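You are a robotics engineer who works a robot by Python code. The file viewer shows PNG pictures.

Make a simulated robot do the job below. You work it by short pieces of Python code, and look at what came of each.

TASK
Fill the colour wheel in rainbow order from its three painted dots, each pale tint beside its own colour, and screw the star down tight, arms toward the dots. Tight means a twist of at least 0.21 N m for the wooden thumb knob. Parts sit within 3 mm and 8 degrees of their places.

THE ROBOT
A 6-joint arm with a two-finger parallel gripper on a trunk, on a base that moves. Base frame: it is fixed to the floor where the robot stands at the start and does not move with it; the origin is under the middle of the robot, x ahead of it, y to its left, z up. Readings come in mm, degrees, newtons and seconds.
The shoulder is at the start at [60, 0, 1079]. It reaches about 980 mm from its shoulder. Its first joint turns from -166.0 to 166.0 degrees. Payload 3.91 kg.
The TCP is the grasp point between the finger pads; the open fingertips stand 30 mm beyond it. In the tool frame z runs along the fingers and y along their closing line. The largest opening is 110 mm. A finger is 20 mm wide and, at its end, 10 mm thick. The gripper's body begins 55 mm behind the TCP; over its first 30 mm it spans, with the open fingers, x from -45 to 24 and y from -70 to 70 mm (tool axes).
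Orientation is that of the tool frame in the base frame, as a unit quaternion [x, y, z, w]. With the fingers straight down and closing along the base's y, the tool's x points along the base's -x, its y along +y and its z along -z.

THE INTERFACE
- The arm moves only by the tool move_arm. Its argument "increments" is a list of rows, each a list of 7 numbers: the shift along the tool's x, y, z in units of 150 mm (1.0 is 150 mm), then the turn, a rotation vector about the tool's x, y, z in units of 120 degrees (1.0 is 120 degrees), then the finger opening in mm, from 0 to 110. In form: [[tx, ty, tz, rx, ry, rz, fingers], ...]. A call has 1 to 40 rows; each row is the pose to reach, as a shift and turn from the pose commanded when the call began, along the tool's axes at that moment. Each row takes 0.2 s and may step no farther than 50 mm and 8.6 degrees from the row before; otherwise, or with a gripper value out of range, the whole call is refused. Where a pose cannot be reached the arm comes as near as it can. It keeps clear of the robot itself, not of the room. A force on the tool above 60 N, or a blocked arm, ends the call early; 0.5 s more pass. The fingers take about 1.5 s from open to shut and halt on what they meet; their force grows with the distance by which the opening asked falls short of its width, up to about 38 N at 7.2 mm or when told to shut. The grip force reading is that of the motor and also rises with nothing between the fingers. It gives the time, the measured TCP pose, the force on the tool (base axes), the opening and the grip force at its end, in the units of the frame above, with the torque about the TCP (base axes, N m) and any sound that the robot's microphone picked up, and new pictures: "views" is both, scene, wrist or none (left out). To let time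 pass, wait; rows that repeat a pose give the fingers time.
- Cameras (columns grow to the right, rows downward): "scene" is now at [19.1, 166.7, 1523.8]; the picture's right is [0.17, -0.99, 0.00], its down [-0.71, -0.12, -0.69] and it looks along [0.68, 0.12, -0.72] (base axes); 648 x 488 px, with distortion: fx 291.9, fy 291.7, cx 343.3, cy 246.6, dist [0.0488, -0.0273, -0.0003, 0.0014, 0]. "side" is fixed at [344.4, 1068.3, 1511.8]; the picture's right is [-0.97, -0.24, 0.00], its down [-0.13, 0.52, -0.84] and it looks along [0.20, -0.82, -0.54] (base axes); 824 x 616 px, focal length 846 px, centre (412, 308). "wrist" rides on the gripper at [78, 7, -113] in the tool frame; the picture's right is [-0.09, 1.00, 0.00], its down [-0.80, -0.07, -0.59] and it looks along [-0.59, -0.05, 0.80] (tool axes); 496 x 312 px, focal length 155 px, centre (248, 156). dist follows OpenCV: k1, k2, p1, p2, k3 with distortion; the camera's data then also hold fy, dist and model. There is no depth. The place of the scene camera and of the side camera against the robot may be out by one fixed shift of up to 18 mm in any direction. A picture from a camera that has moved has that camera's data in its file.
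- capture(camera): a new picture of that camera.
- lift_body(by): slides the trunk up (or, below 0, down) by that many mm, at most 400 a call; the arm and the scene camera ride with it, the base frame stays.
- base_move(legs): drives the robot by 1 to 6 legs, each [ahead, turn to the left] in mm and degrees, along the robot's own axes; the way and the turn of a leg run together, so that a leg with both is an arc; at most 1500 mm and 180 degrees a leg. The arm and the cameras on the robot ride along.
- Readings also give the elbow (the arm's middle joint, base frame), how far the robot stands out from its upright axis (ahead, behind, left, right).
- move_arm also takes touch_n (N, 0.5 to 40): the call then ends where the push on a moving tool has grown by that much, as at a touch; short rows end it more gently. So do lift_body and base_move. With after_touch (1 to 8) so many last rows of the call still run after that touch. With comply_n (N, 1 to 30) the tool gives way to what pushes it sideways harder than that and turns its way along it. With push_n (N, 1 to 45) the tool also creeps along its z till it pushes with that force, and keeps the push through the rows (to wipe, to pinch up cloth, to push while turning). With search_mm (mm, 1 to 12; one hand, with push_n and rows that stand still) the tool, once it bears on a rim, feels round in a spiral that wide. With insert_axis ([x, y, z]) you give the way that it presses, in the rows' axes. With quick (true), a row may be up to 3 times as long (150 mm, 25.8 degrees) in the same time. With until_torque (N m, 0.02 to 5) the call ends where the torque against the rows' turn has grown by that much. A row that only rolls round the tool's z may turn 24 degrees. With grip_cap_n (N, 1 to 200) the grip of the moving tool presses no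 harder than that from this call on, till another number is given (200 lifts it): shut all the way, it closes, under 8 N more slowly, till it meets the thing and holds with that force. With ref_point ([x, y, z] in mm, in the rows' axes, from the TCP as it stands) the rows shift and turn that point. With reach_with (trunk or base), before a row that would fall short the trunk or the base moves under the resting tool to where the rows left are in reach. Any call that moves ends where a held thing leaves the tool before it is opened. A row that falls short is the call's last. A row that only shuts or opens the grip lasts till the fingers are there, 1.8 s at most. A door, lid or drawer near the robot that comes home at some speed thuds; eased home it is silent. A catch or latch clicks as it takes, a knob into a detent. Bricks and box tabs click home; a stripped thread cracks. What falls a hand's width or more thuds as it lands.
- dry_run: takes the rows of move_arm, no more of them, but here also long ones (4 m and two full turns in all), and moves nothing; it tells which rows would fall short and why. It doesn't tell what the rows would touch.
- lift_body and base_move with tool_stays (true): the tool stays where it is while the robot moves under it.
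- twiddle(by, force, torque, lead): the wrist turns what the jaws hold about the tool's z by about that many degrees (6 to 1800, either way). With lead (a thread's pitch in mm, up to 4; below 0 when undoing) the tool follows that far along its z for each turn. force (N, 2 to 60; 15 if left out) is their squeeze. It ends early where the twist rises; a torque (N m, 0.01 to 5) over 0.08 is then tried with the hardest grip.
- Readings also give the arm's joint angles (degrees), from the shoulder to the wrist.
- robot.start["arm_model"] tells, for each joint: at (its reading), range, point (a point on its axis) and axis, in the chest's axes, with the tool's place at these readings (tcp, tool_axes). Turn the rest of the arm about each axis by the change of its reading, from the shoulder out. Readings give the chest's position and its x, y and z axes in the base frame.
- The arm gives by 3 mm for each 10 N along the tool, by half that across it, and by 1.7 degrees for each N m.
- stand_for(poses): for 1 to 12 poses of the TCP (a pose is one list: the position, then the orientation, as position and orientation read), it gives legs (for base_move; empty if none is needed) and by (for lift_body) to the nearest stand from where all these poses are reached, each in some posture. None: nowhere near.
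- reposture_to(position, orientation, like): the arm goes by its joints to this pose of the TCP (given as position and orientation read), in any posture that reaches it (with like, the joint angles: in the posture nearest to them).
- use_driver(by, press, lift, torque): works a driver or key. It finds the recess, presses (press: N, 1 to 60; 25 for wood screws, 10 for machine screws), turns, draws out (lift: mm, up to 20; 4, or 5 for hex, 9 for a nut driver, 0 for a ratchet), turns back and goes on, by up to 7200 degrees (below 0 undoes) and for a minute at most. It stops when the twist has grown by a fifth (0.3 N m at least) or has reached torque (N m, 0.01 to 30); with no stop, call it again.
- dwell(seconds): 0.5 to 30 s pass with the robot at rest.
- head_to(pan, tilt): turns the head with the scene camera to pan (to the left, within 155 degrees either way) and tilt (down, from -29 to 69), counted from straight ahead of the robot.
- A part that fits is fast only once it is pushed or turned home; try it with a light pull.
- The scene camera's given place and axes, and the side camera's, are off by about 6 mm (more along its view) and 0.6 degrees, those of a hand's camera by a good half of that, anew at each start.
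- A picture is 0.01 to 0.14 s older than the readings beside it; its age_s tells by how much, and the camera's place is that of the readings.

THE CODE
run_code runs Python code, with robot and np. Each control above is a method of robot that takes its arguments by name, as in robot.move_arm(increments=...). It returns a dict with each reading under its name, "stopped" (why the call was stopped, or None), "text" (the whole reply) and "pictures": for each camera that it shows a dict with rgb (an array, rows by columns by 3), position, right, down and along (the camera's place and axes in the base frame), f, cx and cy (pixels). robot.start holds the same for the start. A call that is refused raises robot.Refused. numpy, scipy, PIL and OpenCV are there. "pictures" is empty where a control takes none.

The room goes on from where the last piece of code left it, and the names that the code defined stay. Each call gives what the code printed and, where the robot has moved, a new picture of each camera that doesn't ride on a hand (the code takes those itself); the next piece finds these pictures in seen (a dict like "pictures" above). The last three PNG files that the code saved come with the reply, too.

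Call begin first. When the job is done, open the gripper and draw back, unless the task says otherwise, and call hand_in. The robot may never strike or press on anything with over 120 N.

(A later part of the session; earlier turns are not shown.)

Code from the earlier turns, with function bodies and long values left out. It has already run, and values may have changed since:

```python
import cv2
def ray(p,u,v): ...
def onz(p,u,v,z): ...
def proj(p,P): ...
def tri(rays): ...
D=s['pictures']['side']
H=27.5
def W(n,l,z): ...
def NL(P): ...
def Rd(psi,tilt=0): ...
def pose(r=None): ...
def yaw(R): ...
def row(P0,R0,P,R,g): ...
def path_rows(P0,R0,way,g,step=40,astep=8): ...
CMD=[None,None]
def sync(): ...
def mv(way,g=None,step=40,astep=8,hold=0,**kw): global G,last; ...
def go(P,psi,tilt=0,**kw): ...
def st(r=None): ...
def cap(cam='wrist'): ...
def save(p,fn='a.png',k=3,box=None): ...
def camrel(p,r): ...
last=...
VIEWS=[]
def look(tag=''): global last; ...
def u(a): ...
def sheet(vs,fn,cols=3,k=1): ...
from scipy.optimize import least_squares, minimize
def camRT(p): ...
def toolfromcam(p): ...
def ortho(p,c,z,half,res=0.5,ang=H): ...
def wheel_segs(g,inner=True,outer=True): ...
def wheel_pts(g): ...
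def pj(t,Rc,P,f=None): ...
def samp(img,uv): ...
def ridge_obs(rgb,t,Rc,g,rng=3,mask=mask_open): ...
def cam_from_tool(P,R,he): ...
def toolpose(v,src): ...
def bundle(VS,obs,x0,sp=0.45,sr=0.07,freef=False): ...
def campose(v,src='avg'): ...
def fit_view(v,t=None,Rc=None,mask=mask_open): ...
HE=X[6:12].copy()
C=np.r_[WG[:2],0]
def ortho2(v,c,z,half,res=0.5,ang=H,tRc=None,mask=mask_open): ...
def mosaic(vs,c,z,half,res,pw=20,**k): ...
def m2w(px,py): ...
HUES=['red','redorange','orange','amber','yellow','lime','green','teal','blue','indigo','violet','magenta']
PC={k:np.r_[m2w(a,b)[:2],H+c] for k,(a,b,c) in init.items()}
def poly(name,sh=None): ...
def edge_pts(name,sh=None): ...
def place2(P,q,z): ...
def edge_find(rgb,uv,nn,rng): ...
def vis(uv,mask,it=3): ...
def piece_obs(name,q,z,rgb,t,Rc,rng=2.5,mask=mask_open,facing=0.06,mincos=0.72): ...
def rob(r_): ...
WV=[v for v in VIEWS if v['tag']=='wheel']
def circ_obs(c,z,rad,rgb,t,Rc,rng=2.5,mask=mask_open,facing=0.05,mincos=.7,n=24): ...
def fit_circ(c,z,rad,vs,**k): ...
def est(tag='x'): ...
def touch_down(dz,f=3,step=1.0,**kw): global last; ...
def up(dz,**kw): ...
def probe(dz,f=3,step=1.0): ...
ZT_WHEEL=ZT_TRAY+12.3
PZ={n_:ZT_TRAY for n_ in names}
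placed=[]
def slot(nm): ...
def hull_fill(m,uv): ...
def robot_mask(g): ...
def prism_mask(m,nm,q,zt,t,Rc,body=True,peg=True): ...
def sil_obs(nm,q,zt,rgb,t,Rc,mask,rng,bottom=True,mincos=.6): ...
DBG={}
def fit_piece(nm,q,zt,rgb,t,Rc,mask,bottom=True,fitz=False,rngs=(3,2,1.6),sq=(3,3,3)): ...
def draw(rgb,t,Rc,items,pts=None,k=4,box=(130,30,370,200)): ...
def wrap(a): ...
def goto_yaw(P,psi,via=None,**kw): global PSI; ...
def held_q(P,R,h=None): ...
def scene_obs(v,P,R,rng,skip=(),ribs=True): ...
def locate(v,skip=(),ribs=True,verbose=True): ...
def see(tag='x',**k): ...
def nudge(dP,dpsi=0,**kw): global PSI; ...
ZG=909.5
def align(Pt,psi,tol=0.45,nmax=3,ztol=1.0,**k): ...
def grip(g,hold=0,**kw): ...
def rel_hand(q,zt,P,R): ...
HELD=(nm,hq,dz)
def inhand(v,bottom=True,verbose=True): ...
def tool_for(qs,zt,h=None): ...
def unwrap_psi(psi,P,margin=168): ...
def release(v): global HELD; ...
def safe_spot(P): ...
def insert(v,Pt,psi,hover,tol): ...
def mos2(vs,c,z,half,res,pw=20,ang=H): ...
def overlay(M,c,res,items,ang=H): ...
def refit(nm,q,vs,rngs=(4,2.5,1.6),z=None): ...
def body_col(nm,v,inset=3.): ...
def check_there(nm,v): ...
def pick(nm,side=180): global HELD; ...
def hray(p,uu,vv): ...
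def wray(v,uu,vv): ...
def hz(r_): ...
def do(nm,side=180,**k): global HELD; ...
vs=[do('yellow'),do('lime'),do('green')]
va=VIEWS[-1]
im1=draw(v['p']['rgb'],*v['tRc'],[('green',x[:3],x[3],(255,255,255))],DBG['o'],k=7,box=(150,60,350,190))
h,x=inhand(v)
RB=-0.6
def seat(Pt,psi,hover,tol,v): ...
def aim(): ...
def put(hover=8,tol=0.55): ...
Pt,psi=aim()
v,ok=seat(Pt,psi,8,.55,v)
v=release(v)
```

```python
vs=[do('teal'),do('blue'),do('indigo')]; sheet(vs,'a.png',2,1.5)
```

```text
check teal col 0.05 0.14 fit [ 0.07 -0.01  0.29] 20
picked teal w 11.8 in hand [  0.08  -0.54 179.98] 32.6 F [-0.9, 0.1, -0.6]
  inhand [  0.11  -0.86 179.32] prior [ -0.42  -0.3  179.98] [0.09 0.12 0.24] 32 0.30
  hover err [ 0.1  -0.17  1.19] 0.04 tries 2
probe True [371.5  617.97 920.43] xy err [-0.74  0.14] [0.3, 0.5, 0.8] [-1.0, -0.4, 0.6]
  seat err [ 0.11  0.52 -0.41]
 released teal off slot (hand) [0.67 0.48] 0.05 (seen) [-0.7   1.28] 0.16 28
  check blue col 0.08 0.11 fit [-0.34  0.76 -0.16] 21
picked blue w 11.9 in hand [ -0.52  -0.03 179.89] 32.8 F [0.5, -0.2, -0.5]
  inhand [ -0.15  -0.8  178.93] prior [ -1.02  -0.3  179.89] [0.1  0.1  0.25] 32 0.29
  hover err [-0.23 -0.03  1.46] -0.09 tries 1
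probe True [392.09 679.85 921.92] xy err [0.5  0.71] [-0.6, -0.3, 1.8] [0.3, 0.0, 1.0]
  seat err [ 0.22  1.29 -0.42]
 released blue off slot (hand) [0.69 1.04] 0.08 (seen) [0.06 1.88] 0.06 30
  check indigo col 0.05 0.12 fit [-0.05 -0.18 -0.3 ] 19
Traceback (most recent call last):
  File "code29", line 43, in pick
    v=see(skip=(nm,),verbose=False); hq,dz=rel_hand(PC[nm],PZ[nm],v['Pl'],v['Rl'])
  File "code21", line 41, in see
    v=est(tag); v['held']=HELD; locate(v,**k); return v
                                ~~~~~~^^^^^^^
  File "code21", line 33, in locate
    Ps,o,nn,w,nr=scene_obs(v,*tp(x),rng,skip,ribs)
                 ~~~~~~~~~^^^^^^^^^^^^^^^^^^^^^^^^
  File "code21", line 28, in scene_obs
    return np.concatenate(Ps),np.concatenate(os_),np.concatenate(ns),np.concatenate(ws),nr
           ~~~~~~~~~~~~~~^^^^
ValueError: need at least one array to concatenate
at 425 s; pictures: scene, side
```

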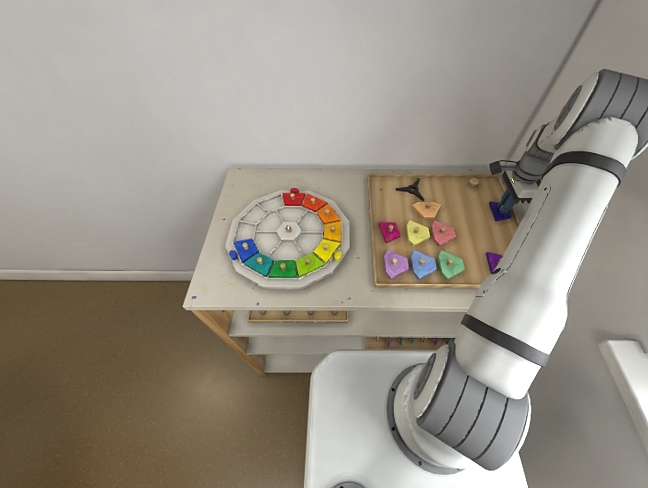

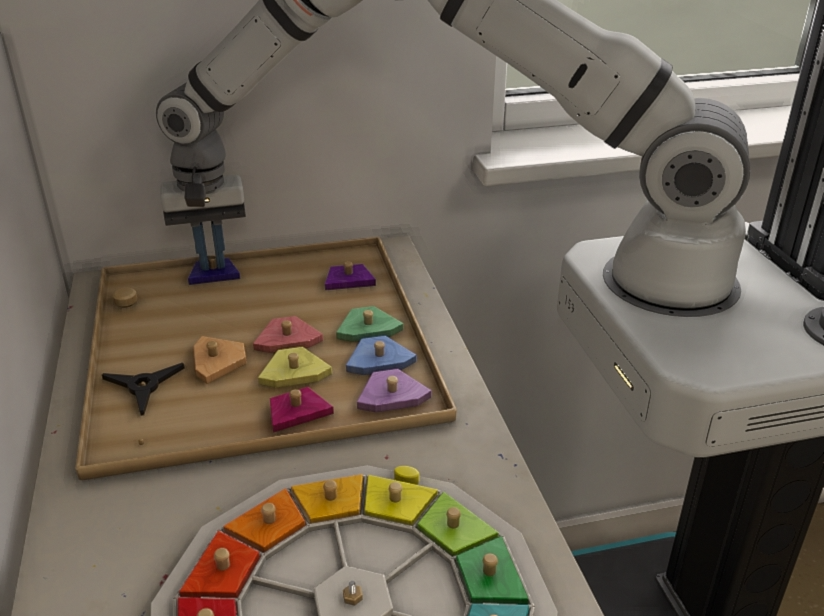

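```python
_scene_obs=scene_obs
def scene_obs(*a,**k):
    try: return _scene_obs(*a,**k)
    except ValueError: return np.zeros((0,3)),np.zeros((0,2)),np.zeros((0,2)),np.zeros(0),0
def after_grip(nm,v):
    global HELD
    hq,dz=rel_hand(PC[nm],PZ[nm],v['Pl'],v['Rl'])
    print('picked',nm,'w',last['grip_width'],'in hand',hq,'%.1f'%dz,'F',last['contact_force']); hq[1]=0; HELD=(nm,hq,dz)
    nudge(np.array([0,0,25.]),step=12); 
    mv([(np.r_[CMD[0][:2],970],CMD[1]),(safe_spot(np.r_[CMD[0][:2],985]),CMD[1])])
    assert 10.5<last['grip_width']<13.5
def pick(nm,side=180):
    q=PC[nm]; P=np.r_[q[:2],985]
    psi=unwrap_psi(q[2]-side,P)
    goto_yaw(safe_spot(P),psi,g=34)
    mv([(P-[0,0,20],Rd(psi)),(np.r_[q[:2],940],Rd(psi))],step=30); v=see(verbose=False); check_there(nm,v)
    e=np.r_[q[:2],940]-v['Pl']; assert np.linalg.norm(e)<5,e
    r=mv([(CMD[0]+e+[0,0,ZG-940],CMD[1])],step=9,touch_n=6); assert not r['stopped']
    for i in range(3):
        v=see(verbose=False); e=np.r_[q[:2],ZG]-v['Pl']
        if abs(e@u(psi+90))<0.7 and abs(e@u(psi))<1.2 and -1.5<e[2]<1.3: break
        if i<2: nudge(e*.7)
    grip(0); w=last['grip_width']; assert 10.5<w<13.5,w
    after_grip(nm,v)
print(last['grip_width']); v=VIEWS[-2]; print(v['g'],v['Pl'])
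after_grip('indigo',v); hq=HELD[1]; hq[0]-=.5; hq[1]=-.3
v,ok=put(); assert ok
vs=[release(v),do('violet')]; sheet(vs,'a.png',2,1.5)
```

```text
12.0
33.6 [875.39  88.68 909.31]
picked indigo w 12.0 in hand [ -0.21   0.07 180.02] 32.8 F [-0.2, -0.2, 0.0]
  inhand [  0.31  -0.42 179.51] prior [ -0.71  -0.3  180.02] [0.12 0.09 0.23] 30 0.30
  hover err [-0.25  0.06 -0.69] 0.07 tries 4
probe False [438.74 722.22 921.47] xy err [-0.15  0.76] [-0.5, -0.1, 2.3] [-0.2, 0.0, 2.6]
  seat err [-0.4   0.31 -0.77]
 released indigo off slot (hand) [-0.22 -0.17] -0.07 (seen) [0.69 1.01] -0.26 27
  check violet col 0.05 0.09 fit [-0.21  0.27 -0.13] 19
picked violet w 11.5 in hand [  0.37  -0.21 179.91] 32.6 F [0.2, 0.0, -0.8]
  inhand [  1.09  -0.55 179.37] prior [ -0.13  -0.3  179.91] [0.13 0.08 0.25] 31 0.34
  hover err [ 0.39  0.22 -0.54] 0.18 tries 1
probe True [500.71 736.45 928.91] xy err [-0.12  1.21] [-0.9, 1.4, 1.1] [-0.8, -0.3, 1.2]
  seat err [-0.67 -0.52  7.81]
  caught, side force [0.3 0.5 0. ]
Traceback (most recent call last):
  File "code37", line 29, in <module>
    vs=[release(v),do('violet')]; sheet(vs,'a.png',2,1.5)
                   ~~^^^^^^^^^^
  File "code33", line 7, in do
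    assert ok,'not seated'
           ^^
AssertionError: not seated
at 468 s; pictures: scene, side
```

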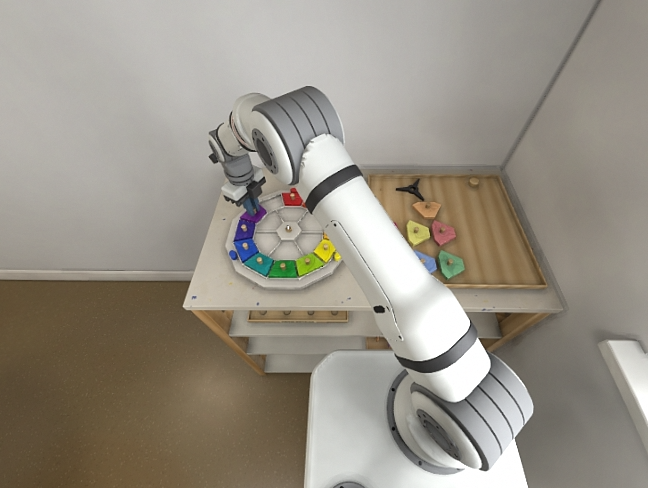

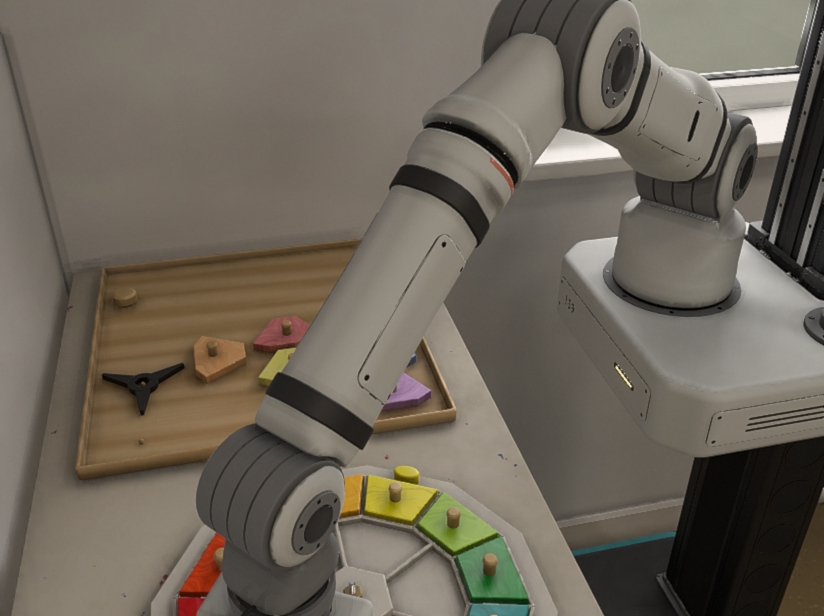

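```python
va=VIEWS[-1]; print(last['text'])
for v in VIEWS[-4:]: print(v['Pl'],v['cmdP'],v['Pa'])
nudge(np.array([0,0,8.]),step=3); v=see(); h,x=inhand(v); im1=draw(v['p']['rgb'],*v['tRc'],[('violet',x[:3],x[3],(255,255,255))],DBG['o'],k=7,box=(150,60,350,190))
save(im1,'a.png',1); save(va['p'],'b.png',7,(150,60,350,190)); save(cap('scene'),'c.png',8,(200,150,360,300))
```

```text
t: 467.4
position: [500.7, 736.3, 929.1]
orientation: [0.724, 0.69, 0.002, -0.001]
contact_force: [-0.8, -0.3, 1.2]
mean force: [0.04, 1.19, 0.62]
ft_torque: [-0.03, -0.02, 0.03]
grip_width: 11.5
gripper_force: 37.7
joint angles: [-38.9, 55.2, 0.0, 71.6, 0.1, 52.9, 159.1]
elbow: [371.6, 440.6, 1325.0]
trunk travel left (down, up): [-553.0, 57.0]
robot x, y, heading: [180.8, 94.6, 27.8]
stands out: [650.0, 260.0, 511.0, 263.0]
chest position: [181.2, 94.0, 1127.2]
chest axes: [[0.886, 0.4636, -0.0002], [-0.4636, 0.886, -0.0001], [0.0001, 0.0002, 1.0]]
head pan, tilt: [0.0, 55.1]
[501.22 739.67 950.98] [501.54 736.7  951.37] [501.01 739.35 950.59]
[503.   734.56 929.36] [501.85 733.73 929.76] [502.83 734.96 929.13]
[501.14 736.48 929.91] [500.82 735.23 929.76] [500.72 736.77 929.39]
[500.87 736.18 929.18] [500.82 735.23 929.76] [500.71 736.45 928.91]
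  loc d [ 0.52 -0.1   0.61  0.    0.   -0.04] n 42 ribs 17 res 0.68 vs cmd [ 0.39  1.1  -1.8 ]
  inhand [  0.01  -0.36 179.73] prior [ -0.13  -0.3  179.91] [0.12 0.08 0.22] 31 0.19
at 470 s; pictures: scene, side, a.png, b.png, c.png
```

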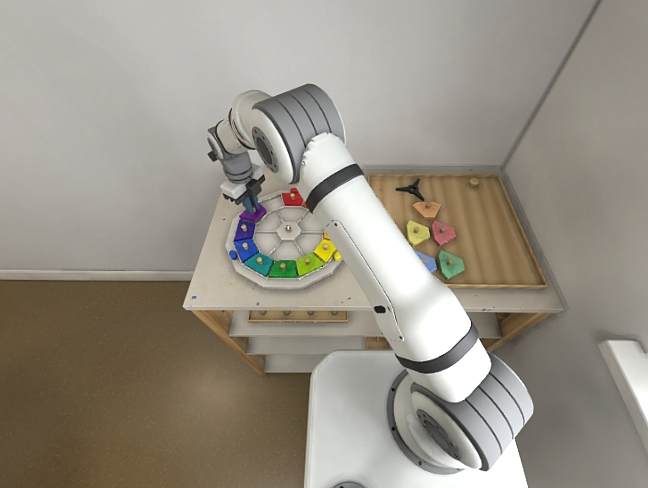

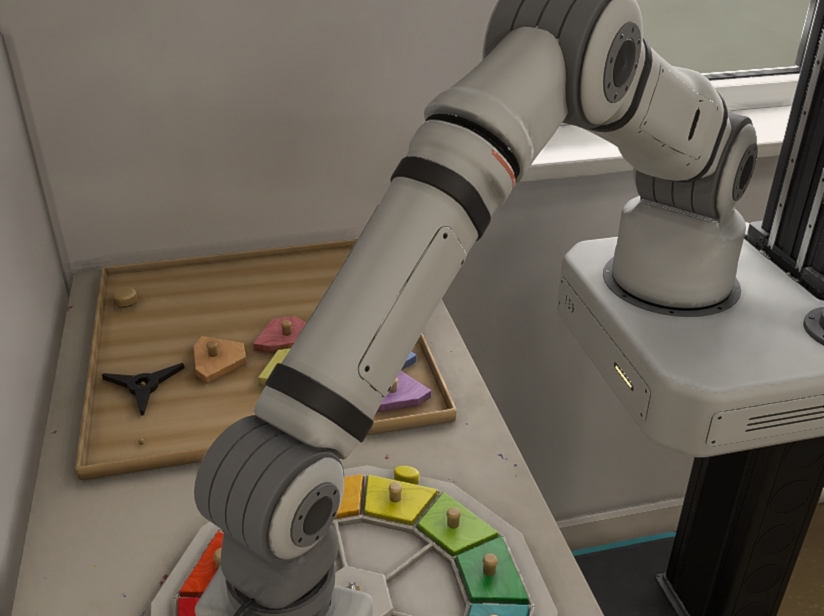

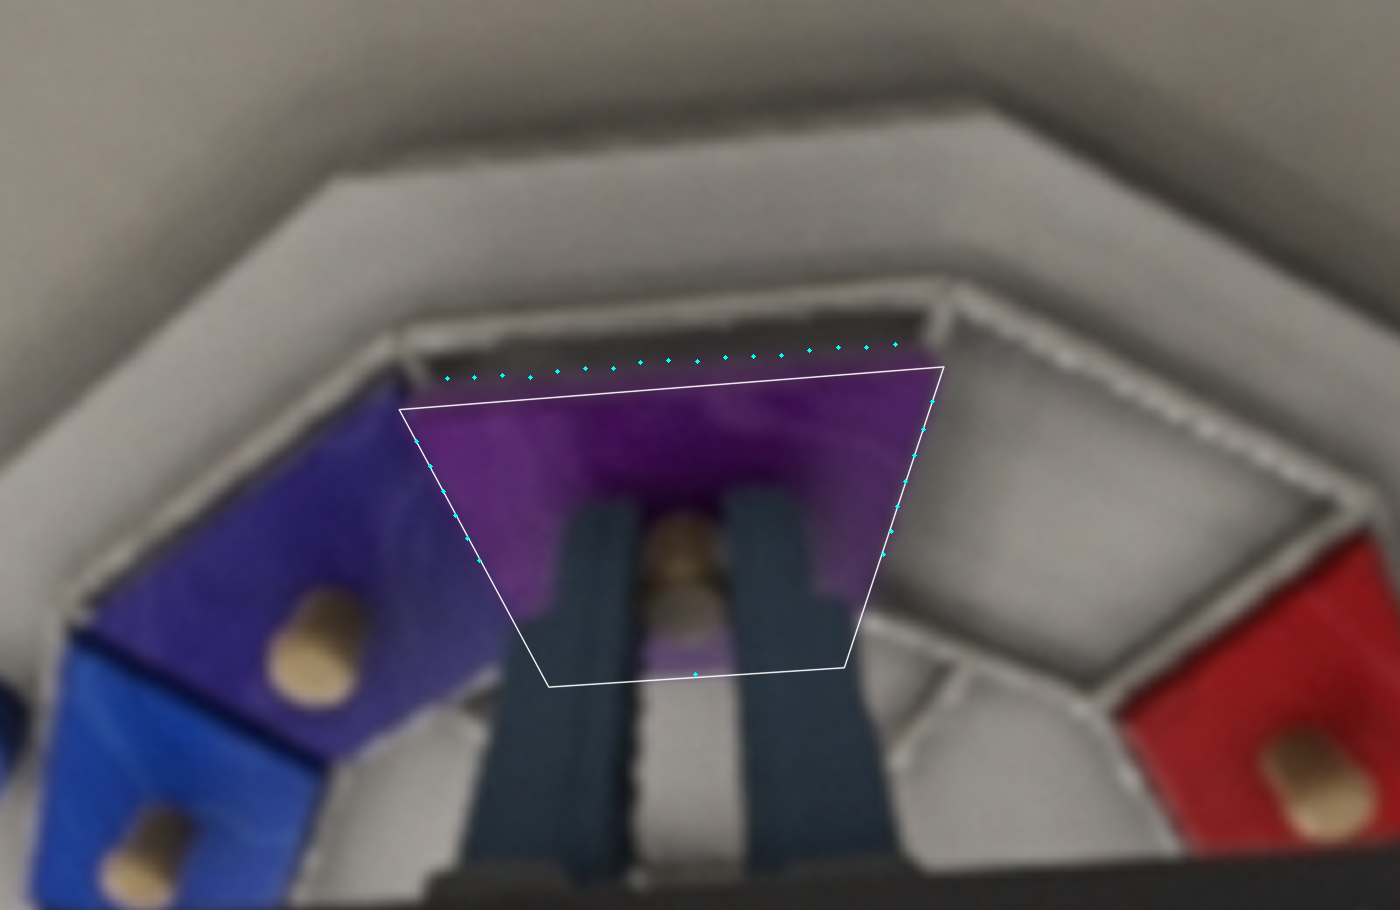

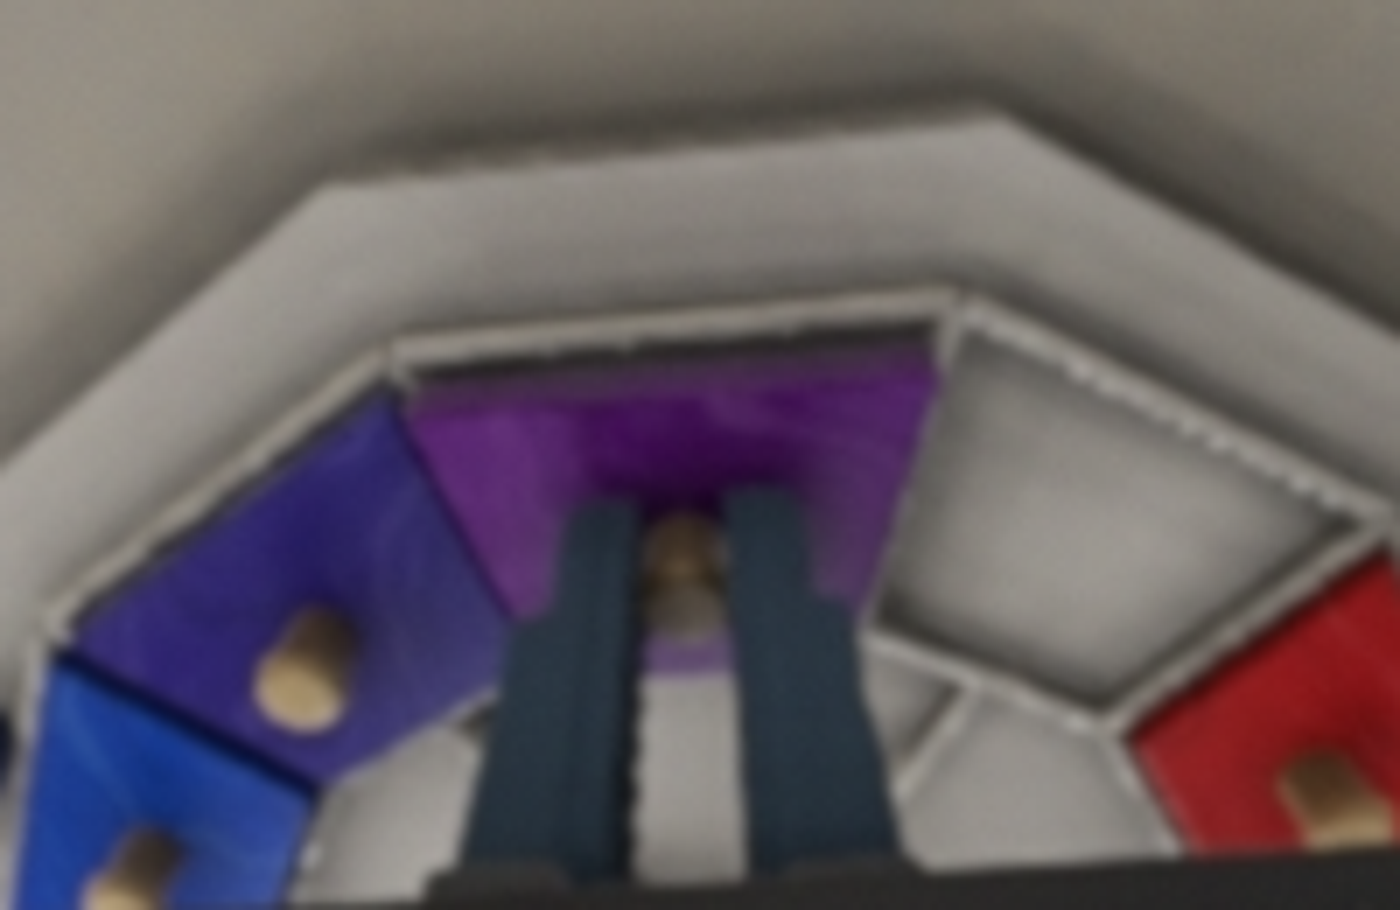

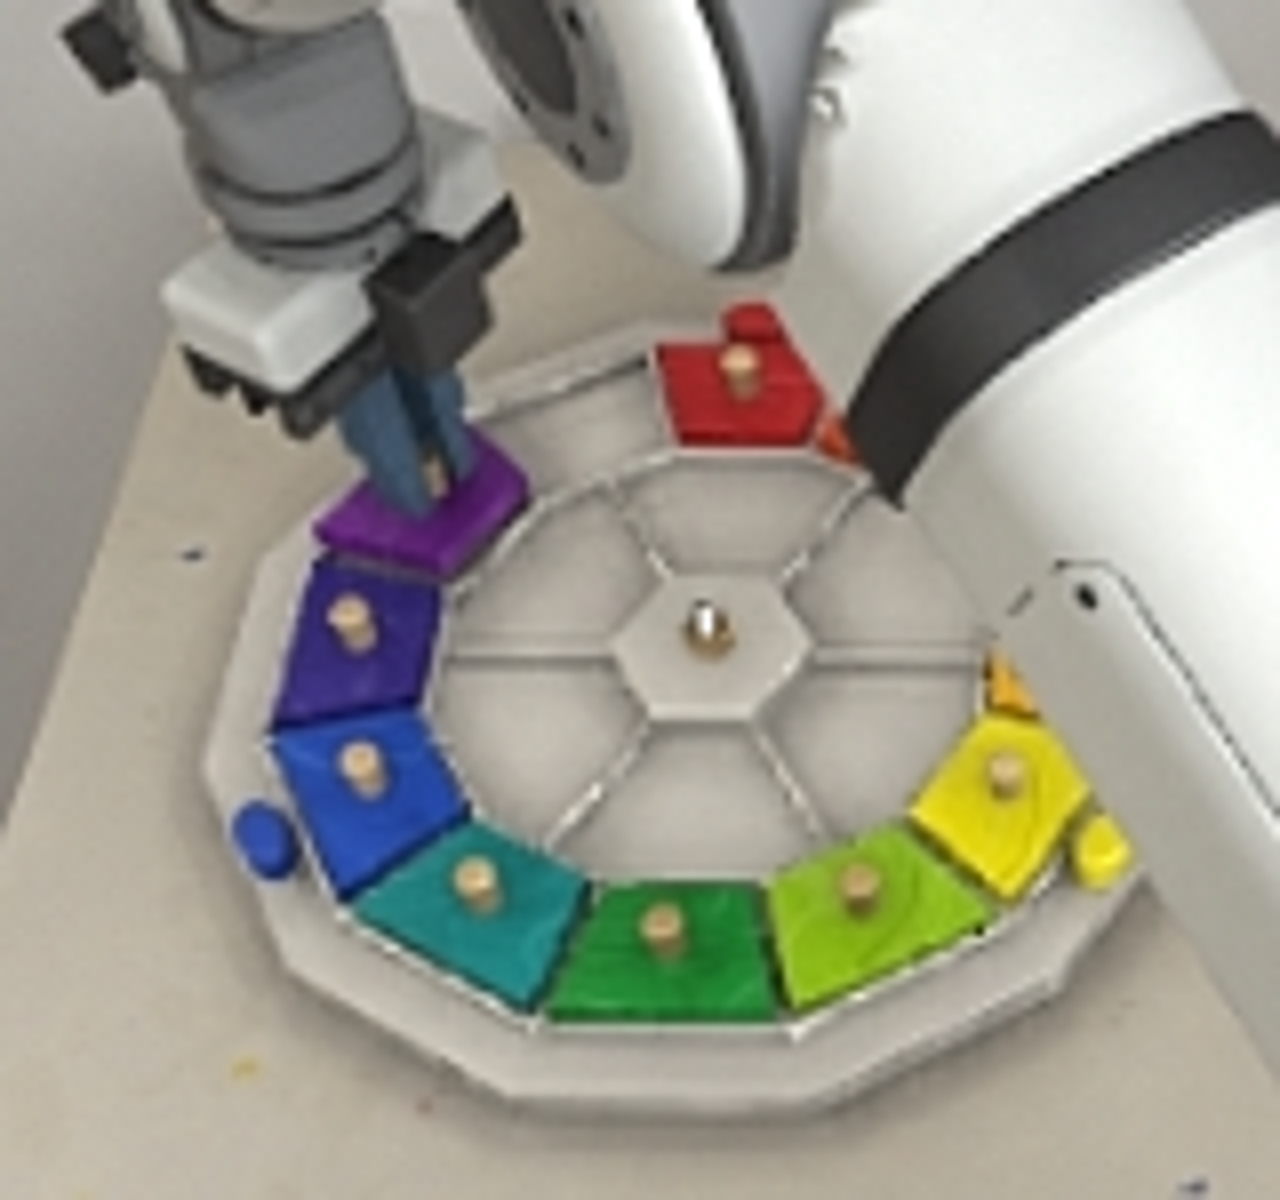

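```python
def shift_side(box,ref=None):
    a=(ref if ref is not None else D['rgb'])[box[1]:box[3],box[0]:box[2]].mean(2).astype(np.float32); b=cap('side')['rgb'][box[1]:box[3],box[0]:box[2]].mean(2).astype(np.float32)
    Wm=np.eye(2,3,dtype=np.float32); cc,Wm=cv2.findTransformECC(a,b,Wm,cv2.MOTION_TRANSLATION); return cc,Wm[:,2]
print(shift_side((385,455,470,485)),shift_side((530,540,570,600)),shift_side((400,380,470,430)))
RB=-0.15
Pt,psi=aim(); v,ok=seat(Pt,psi,10,.55,v); assert ok
v=release(v); save(v['p'],'a.png',3)
```

```text
(0.9144837260165537, array([ 0.04, -0.77], dtype=float32)) (0.9080851171084845, array([0.36, 0.27], dtype=float32)) (0.9913214970012493, array([ 0.12, -0.01], dtype=float32))
  hover err [ 0.25  0.02 -0.61] -0.34 tries 0
probe True [501.09 736.79 922.1 ] xy err [-0.07  0.73] [2.7, 1.6, 2.1] [2.8, 1.4, 0.8]
  seat err [-0.12  0.21  0.83]
 released violet off slot (hand) [-0.06  0.24] 0.29 (seen) [-0.    1.03] 0.03 30
at 478 s; pictures: scene, side, a.png
```

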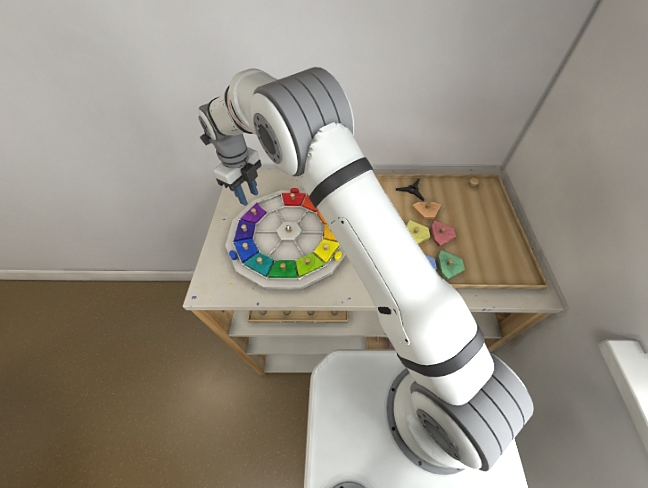

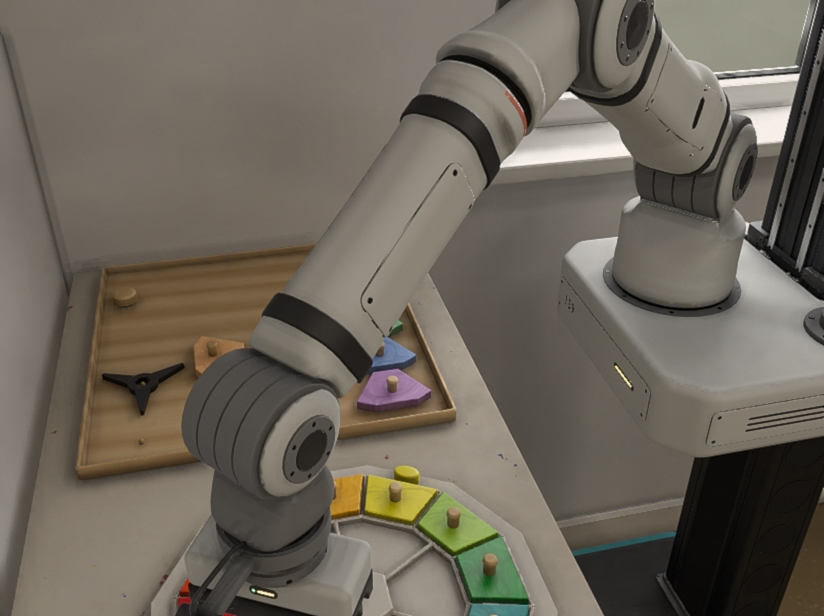

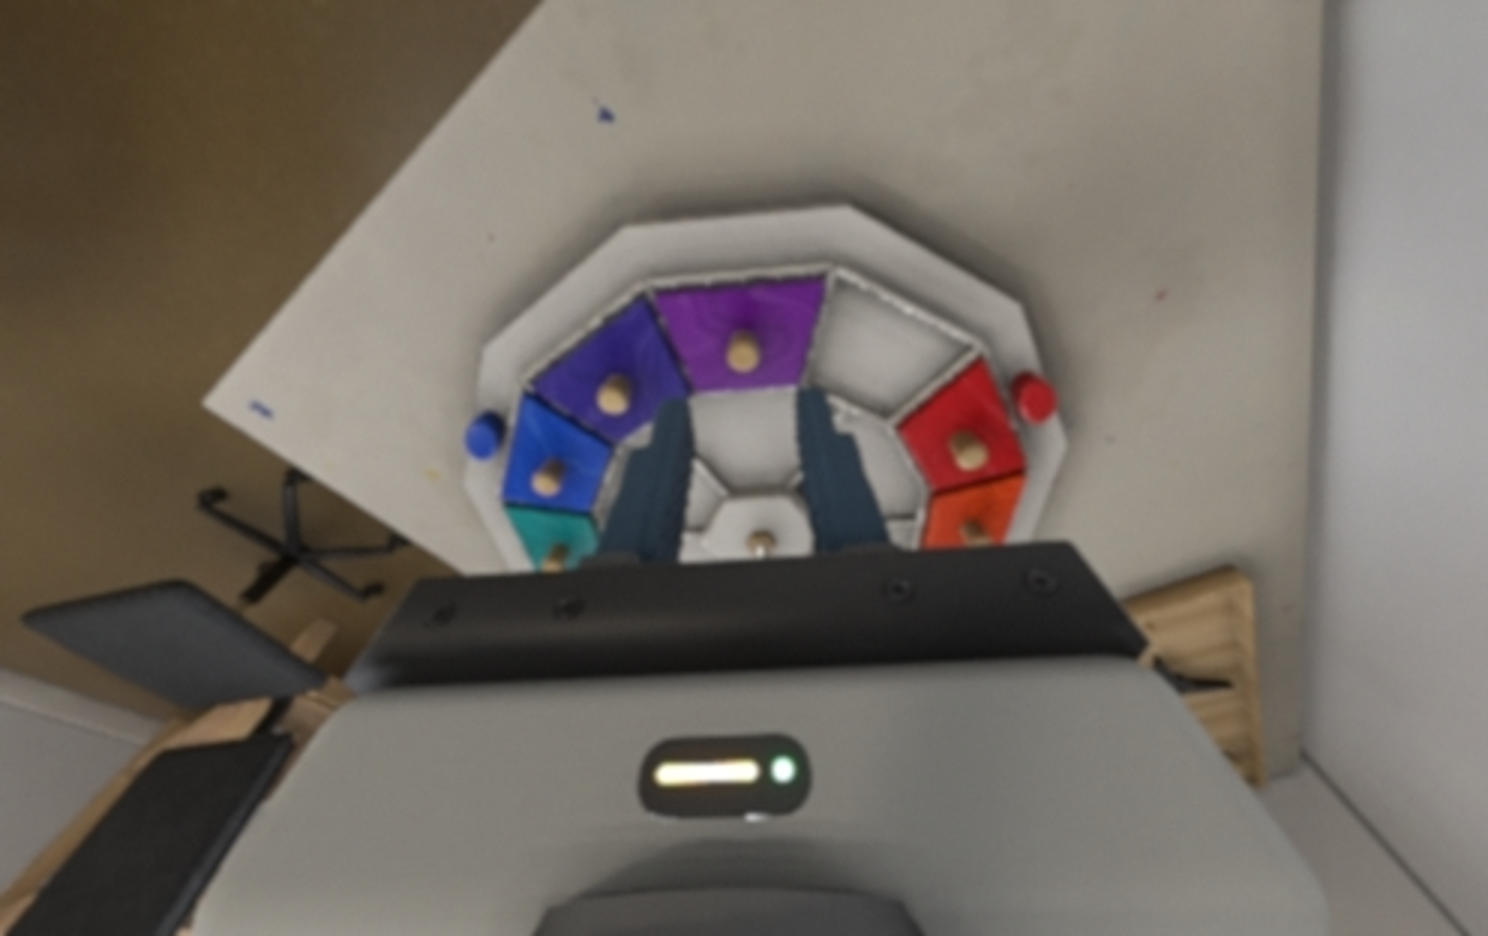

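```python
def rim_pts(g):
    c=np.array([g[0],g[1],g[2]]); P=[];N=[]
    for k in range(12):
        A=g[3]+30*k
        for s_ in (-36,-26,26,36) if k%4==0 else (-36,-24,-12,0,12,24,36):
            P.append(c+g[4]*u(A)+s_*u(A+90)); N.append(u(A))
    return np.array(P),np.array(N)
def rim_obs(g,rgb,t,Rc,mask,rng):
    P,N=rim_pts(g); d=t-P; d/=np.linalg.norm(d,axis=1)[:,None]; uv=pj(t,Rc,P)
    ix=np.where(vis(uv,mask)&(d[:,2]>.7)&((P-t)@Rc[:,2]>50)&((d*N).sum(1)<0.3))[0]
    if len(ix)==0: return ix,np.zeros((0,2)),np.zeros((0,2))
    uv=uv[ix]; T=np.c_[-N[ix,1],N[ix,0],0*ix]; tv=pj(t,Rc,P[ix]+T)-uv; tv/=np.linalg.norm(tv,axis=1)[:,None]
    nn=np.stack([-tv[:,1],tv[:,0]],1); nn*=np.sign((nn*(pj(t,Rc,P[ix]+N[ix])-uv)).sum(1))[:,None]
    s_,m=edge_find(rgb,uv,nn,rng); k=(np.abs(s_)<rng-.15)&(m>5)
    return ix[k],(uv+s_[:,None]*nn)[k],nn[k]
def fit_rim(vs,g,cam=lambda v:v['tRc']):
    for rng in (4,2.5,1.8):
        ob=[(cam(v),rim_obs(g,v['p']['rgb'],*cam(v),robot_mask(v['g']),rng)) for v in vs]
        f=lambda g:np.concatenate([((pj(*c_,rim_pts(g)[0][ix])-o)*nn).sum(1) for c_,(ix,o,nn) in ob if len(ix)])
        r_=least_squares(f,g,loss='soft_l1',f_scale=.3); g=r_.x
    return g,r_.fun.std(),len(r_.fun)
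RG=fit_rim(WV,np.array([C[0],C[1],878.5,H,170.]))[0]; print('old',fit_rim(WV,RG))
W2=[]
for dpsi,off in [(-120,0),(-60,20),(0,0),(60,20),(120,0),(180,20)]:
    goto_yaw(C+[0,0,1010]+off*u(H+dpsi),H+dpsi,g=110); W2.append(see())
print('new',fit_rim(W2,RG,campose)); print('new loc',fit_rim(W2,RG))
M=mos2(W2,C,ZT_WHEEL,190,0.33); save(overlay(M,C,.33,[(n_,slot(n_)) for n_ in HUES]),'a.png',1)
```

```text
old (array([496.18, 612.73, 876.15,  27.55, 174.44]), np.float64(0.15462085281049417), 685)
  loc d [ 0.26  0.49  0.47 -0.04  0.   -0.11] n 220 ribs 35 res 0.45 vs cmd [-1.26 -1.78 -0.07]
  loc d [ 0.22 -0.07  0.44 -0.01 -0.1  -0.09] n 212 ribs 40 res 0.42 vs cmd [-0.43  0.62 -0.26]
  loc d [-0.34 -0.8   0.71  0.08 -0.02 -0.09] n 229 ribs 40 res 0.46 vs cmd [-0.33  0.54  0.5 ]
  loc d [ 0.12  0.06  0.42  0.01 -0.06 -0.  ] n 216 ribs 41 res 0.42 vs cmd [-0.39  1.21  0.24]
  loc d [ 0.42  0.16  0.28  0.05 -0.07 -0.08] n 222 ribs 49 res 0.42 vs cmd [ 0.07  1.3  -0.02]
  loc d [ 0.33  0.41  0.41  0.08  0.02 -0.01] n 223 ribs 36 res 0.35 vs cmd [0.28 0.01 0.64]
new (array([495.99, 612.6 , 875.28,  27.48, 175.29]), np.float64(0.31505150939728027), 226)
new loc (array([496.28, 612.84, 875.95,  27.54, 175.12]), np.float64(0.1673725721498977), 224)
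at 493 s; pictures: scene, side, a.png
```

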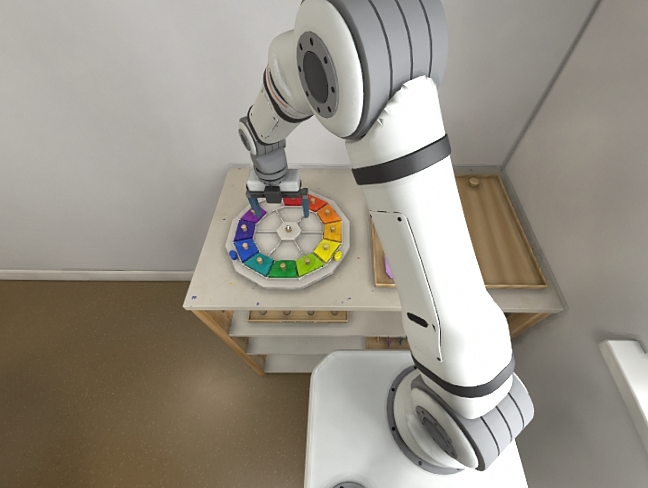

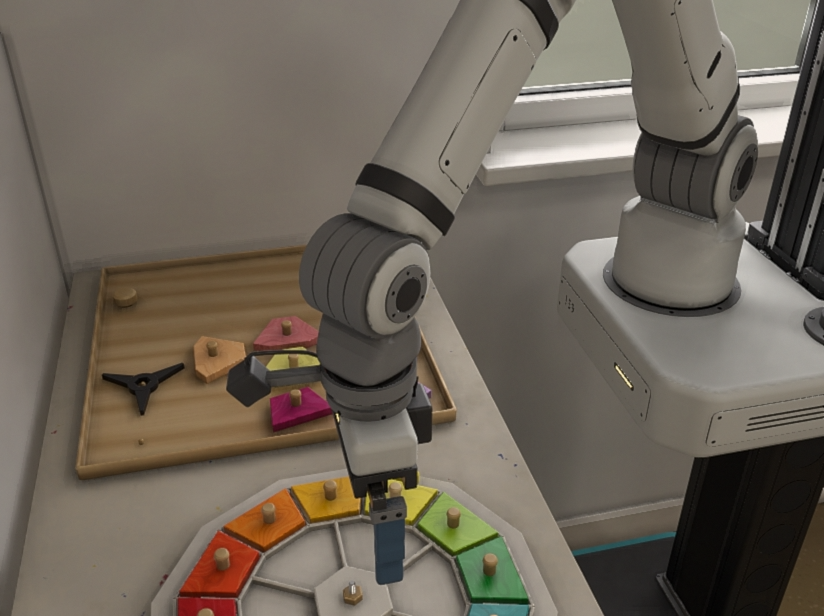

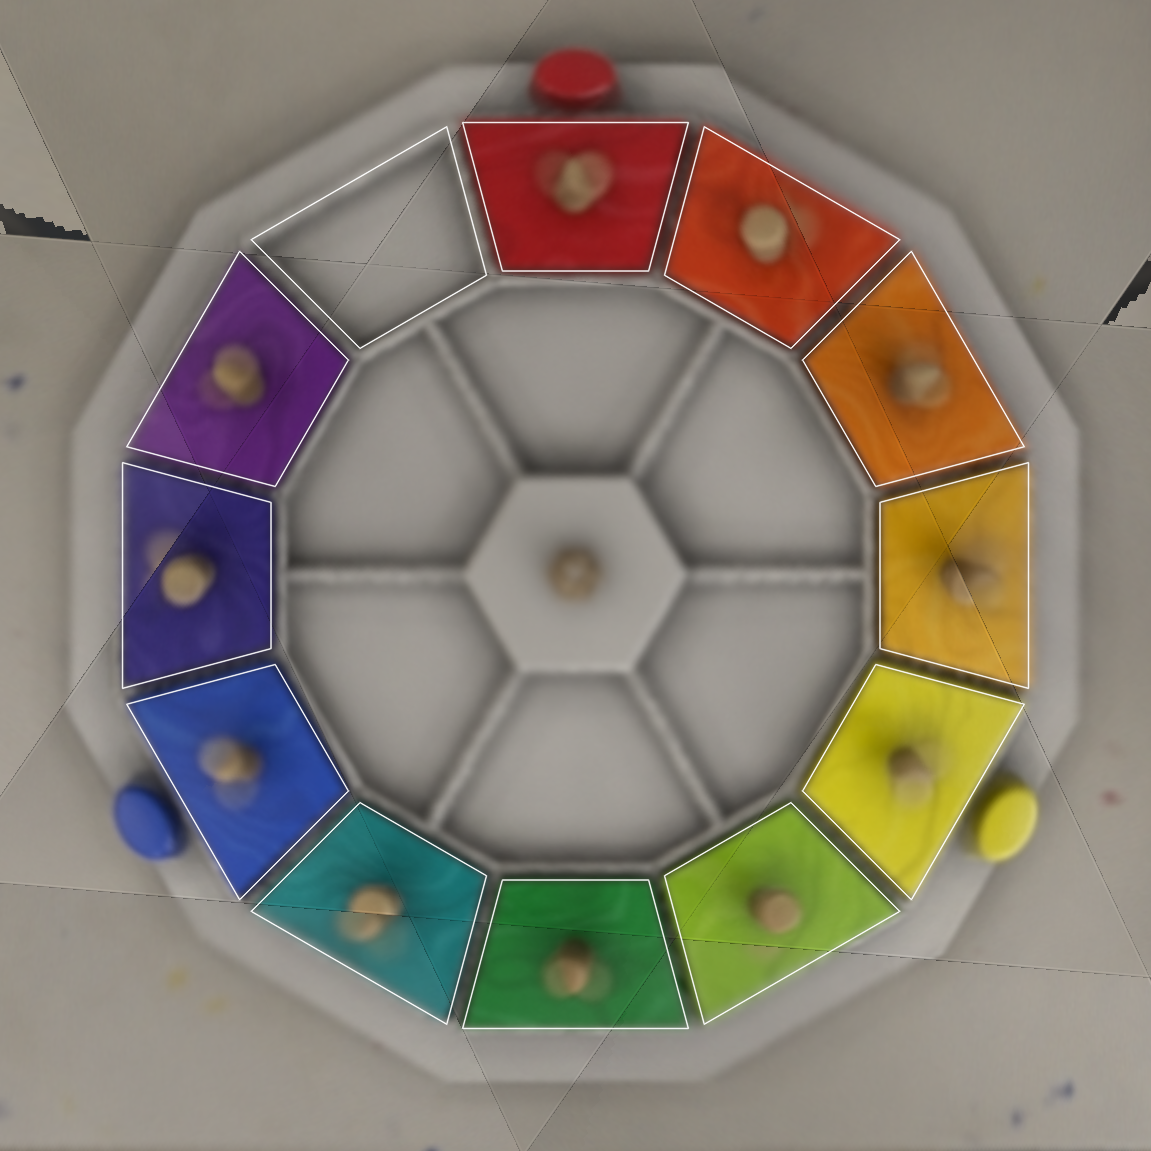

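```python
C=np.array([496.2,612.75,0]); RG=np.array([496.2,612.75,876.1,27.54,174.6])
for n_ in placed:
    x,sd,n=refit(n_,PC[n_],W2,rngs=(2,1.5)); print(n_,x-slot(n_),'moved',x-PC[n_],round(sd,2),n); PC[n_]=x
def scene_obs(v,P,R,rng,skip=(),ribs=True):
    try: Ps,o,nn,w,nr=_scene_obs(v,P,R,rng,skip,ribs)
    except ValueError: Ps,o,nn,w,nr=np.zeros((0,3)),np.zeros((0,2)),np.zeros((0,2)),np.zeros(0),0
    t,Rc=cam_from_tool(P,R,HE)
    if np.linalg.norm(C[:2]-t[:2])<330:
        m=robot_mask(v['g']); held=v.get('held')
        if held: q,z=held_q(P,R,held); prism_mask(m,held[0],q,z,t,Rc)
        for n_ in placed: prism_mask(m,n_,PC[n_],PZ[n_],t,Rc)
        ix,o2,n2=rim_obs(RG,v['p']['rgb'],t,Rc,m,rng)
        Ps=np.r_[Ps,rim_pts(RG)[0][ix]];o=np.r_[o,o2];nn=np.r_[nn,n2];w=np.r_[w,np.full(len(ix),.4)]
    return Ps,o,nn,w,nr
RB=0
def do(nm,side=180,bias=-0.5,**k):
    pick(nm,side); hq=HELD[1]; hq[0]+=bias; hq[1]=-0.3
    v,ok=put(**k)
    assert ok,'not seated'
    return release(v)
v=do('magenta',side=0,bias=-0.2,hover=10); save(v['p'],'a.png',3)
```

```text
red [ 0.07  0.39 -0.46] moved [-0.1  -0.68 -0.55] 0.44 83
redorange [  0.21  -0.   359.78] moved [-0.62 -0.1  -0.45] 0.31 117
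orange [ -0.35  -0.81 360.25] moved [ 0.31 -0.05  0.43] 0.25 98
amber [ -0.48  -0.07 360.4 ] moved [-0.37  0.78  0.22] 0.26 118
yellow [  0.02  -0.26 359.98] moved [-0.19 -0.6  -0.07] 0.35 85
lime [ -0.58   1.28 359.6 ] moved [-0.33  0.6  -0.41] 0.28 118
green [  0.1   -0.26 360.08] moved [-0.05 -0.13  0.03] 0.31 84
teal [  0.42  -0.1  359.97] moved [ 0.13 -0.4  -0.08] 0.31 116
blue [  0.27   0.81 359.7 ] moved [-0.03 -0.05 -0.38] 0.41 77
indigo [  0.39  -0.22 359.65] moved [ 1.01  0.14 -0.28] 0.36 112
violet [  0.02  -0.44 360.26] moved [ 0.47 -0.49 -0.03] 0.43 99
  check magenta col 0.04 0.10 fit [0.4  0.16 0.05] 20
picked magenta w 11.7 in hand [  0.08  -0.26 360.  ] 33.7 F [1.0, -0.2, 0.7]
  inhand [ 0.2  -0.59  0.34] prior [ -0.12  -0.3  360.  ] [0.12 0.1  0.34] 27 0.40
  hover err [-0.28  0.09  0.4 ] 0.13 tries 1
probe True [563.2  718.58 922.34] xy err [0.48 1.31] [0.2, 0.2, 1.1] [1.6, 0.5, 2.1]
  seat err [ 0.02 -0.27 -0.73]
 released magenta off slot (hand) [ 0.02 -0.22] 0.14 (seen) [-0.66 -0.39] 0.24 29
at 516 s; pictures: scene, side, a.png
```

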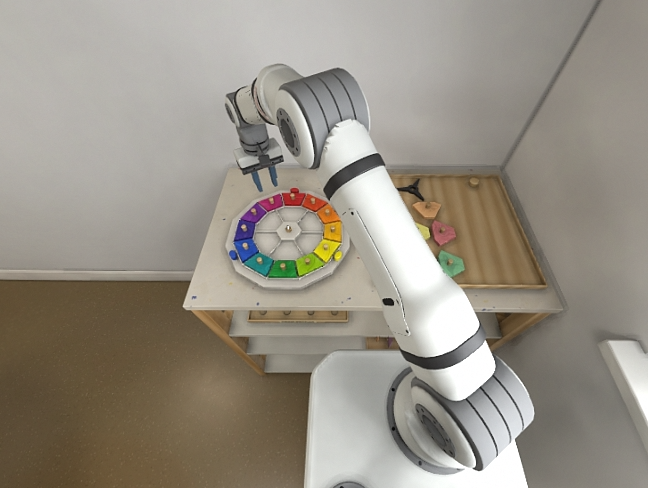

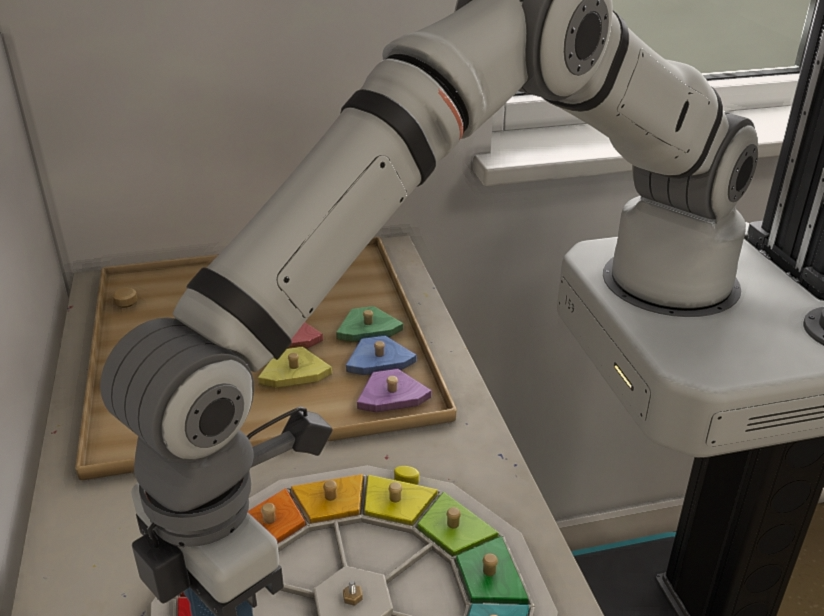

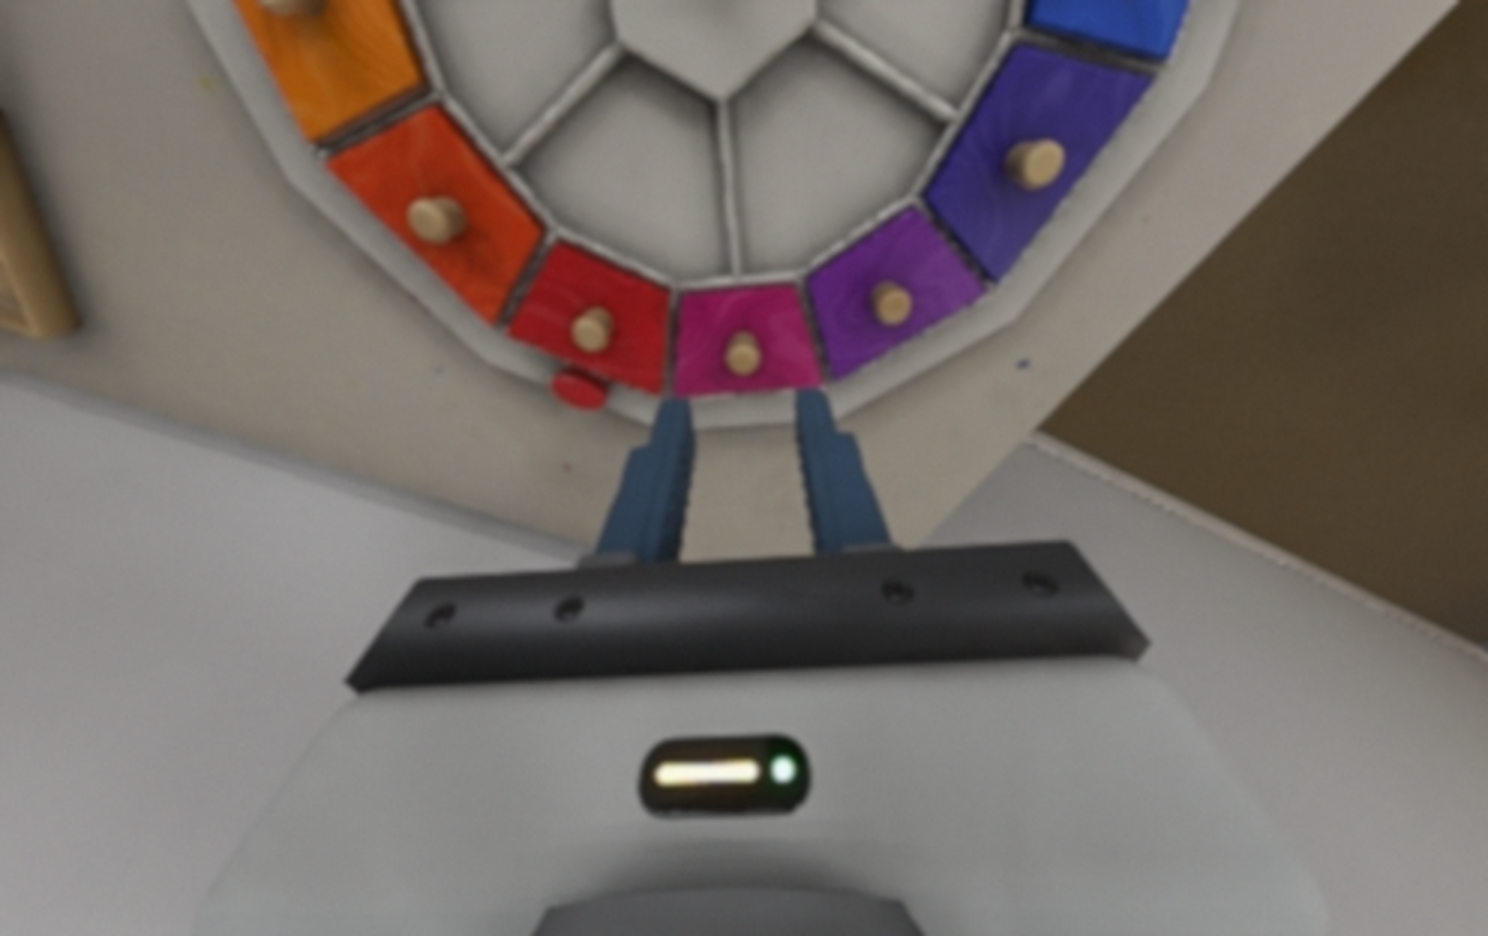

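```python
def put_tint():
    Pt,psi=aim(); out=u(slot(HELD[0])[2])
    goto_yaw([*Pt[:2],985],psi); goto_yaw(Pt+[0,0,36],psi); v=see(verbose=False); h,x=inhand(v)
    d=h-HELD[1]; d[2]=wrap(d[2]); assert np.abs(d[:2]).max()<1.8 and abs(d[2])<2.2, d
    e=Pt+[0,0,18]+.6*out-v['Pl']; assert np.linalg.norm(e[:2])<4
    nudge(e,wrap(psi-yaw(v['Rl']))*.7,step=6); v=see(verbose=False)
    e=Pt+[0,0,18]+.6*out-v['Pl']
    if e@out>0.7: nudge(np.r_[e[:2]*.8,0]); v=see(verbose=False); e=Pt+[0,0,18]+.6*out-v['Pl']
    print('  over hub',e)
    dz=8-e[2]; z0=CMD[0][2]; r=touch_down(dz,4,1.6); assert not r['stopped'],r['text']; CMD[0][2]=z0-dz
    v=see(verbose=False)
    return seat(Pt,psi,10,.55,v)
def dot(nm,side=180,bias=-0.3):
    pick(nm,side); hq=HELD[1]; hq[0]+=bias; hq[1]=-0.3
    v,ok=put_tint()
    assert ok,'not seated'
    return release(v)
v=dot('pink'); save(v['p'],'a.png',3)
```

```text
check pink col 0.02 0.04 fit [-0.42  0.28 -0.31] 13
picked pink w 12.2 in hand [  0.16   0.01 179.86] 33.5 F [-0.3, 0.3, -0.4]
  inhand [  0.14  -0.44 180.52] prior [ -0.14  -0.3  179.86] [0.12 0.14 0.25] 32 0.38
  over hub [-0.41  0.38  0.21]
  hover err [-0.39 -0.23  0.27] -0.11 tries 0
probe True [559.98 646.72 921.56] xy err [-0.18  1.6 ] [-0.5, -0.8, 1.7] [0.6, 0.5, 1.2]
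  seat err [ 0.57  0.97 -1.02]
 released pink off slot (hand) [0.64 1.05] 0.16 (seen) [-0.3  -0.09] 0.27 22
at 547 s; pictures: scene, side, a.png
```

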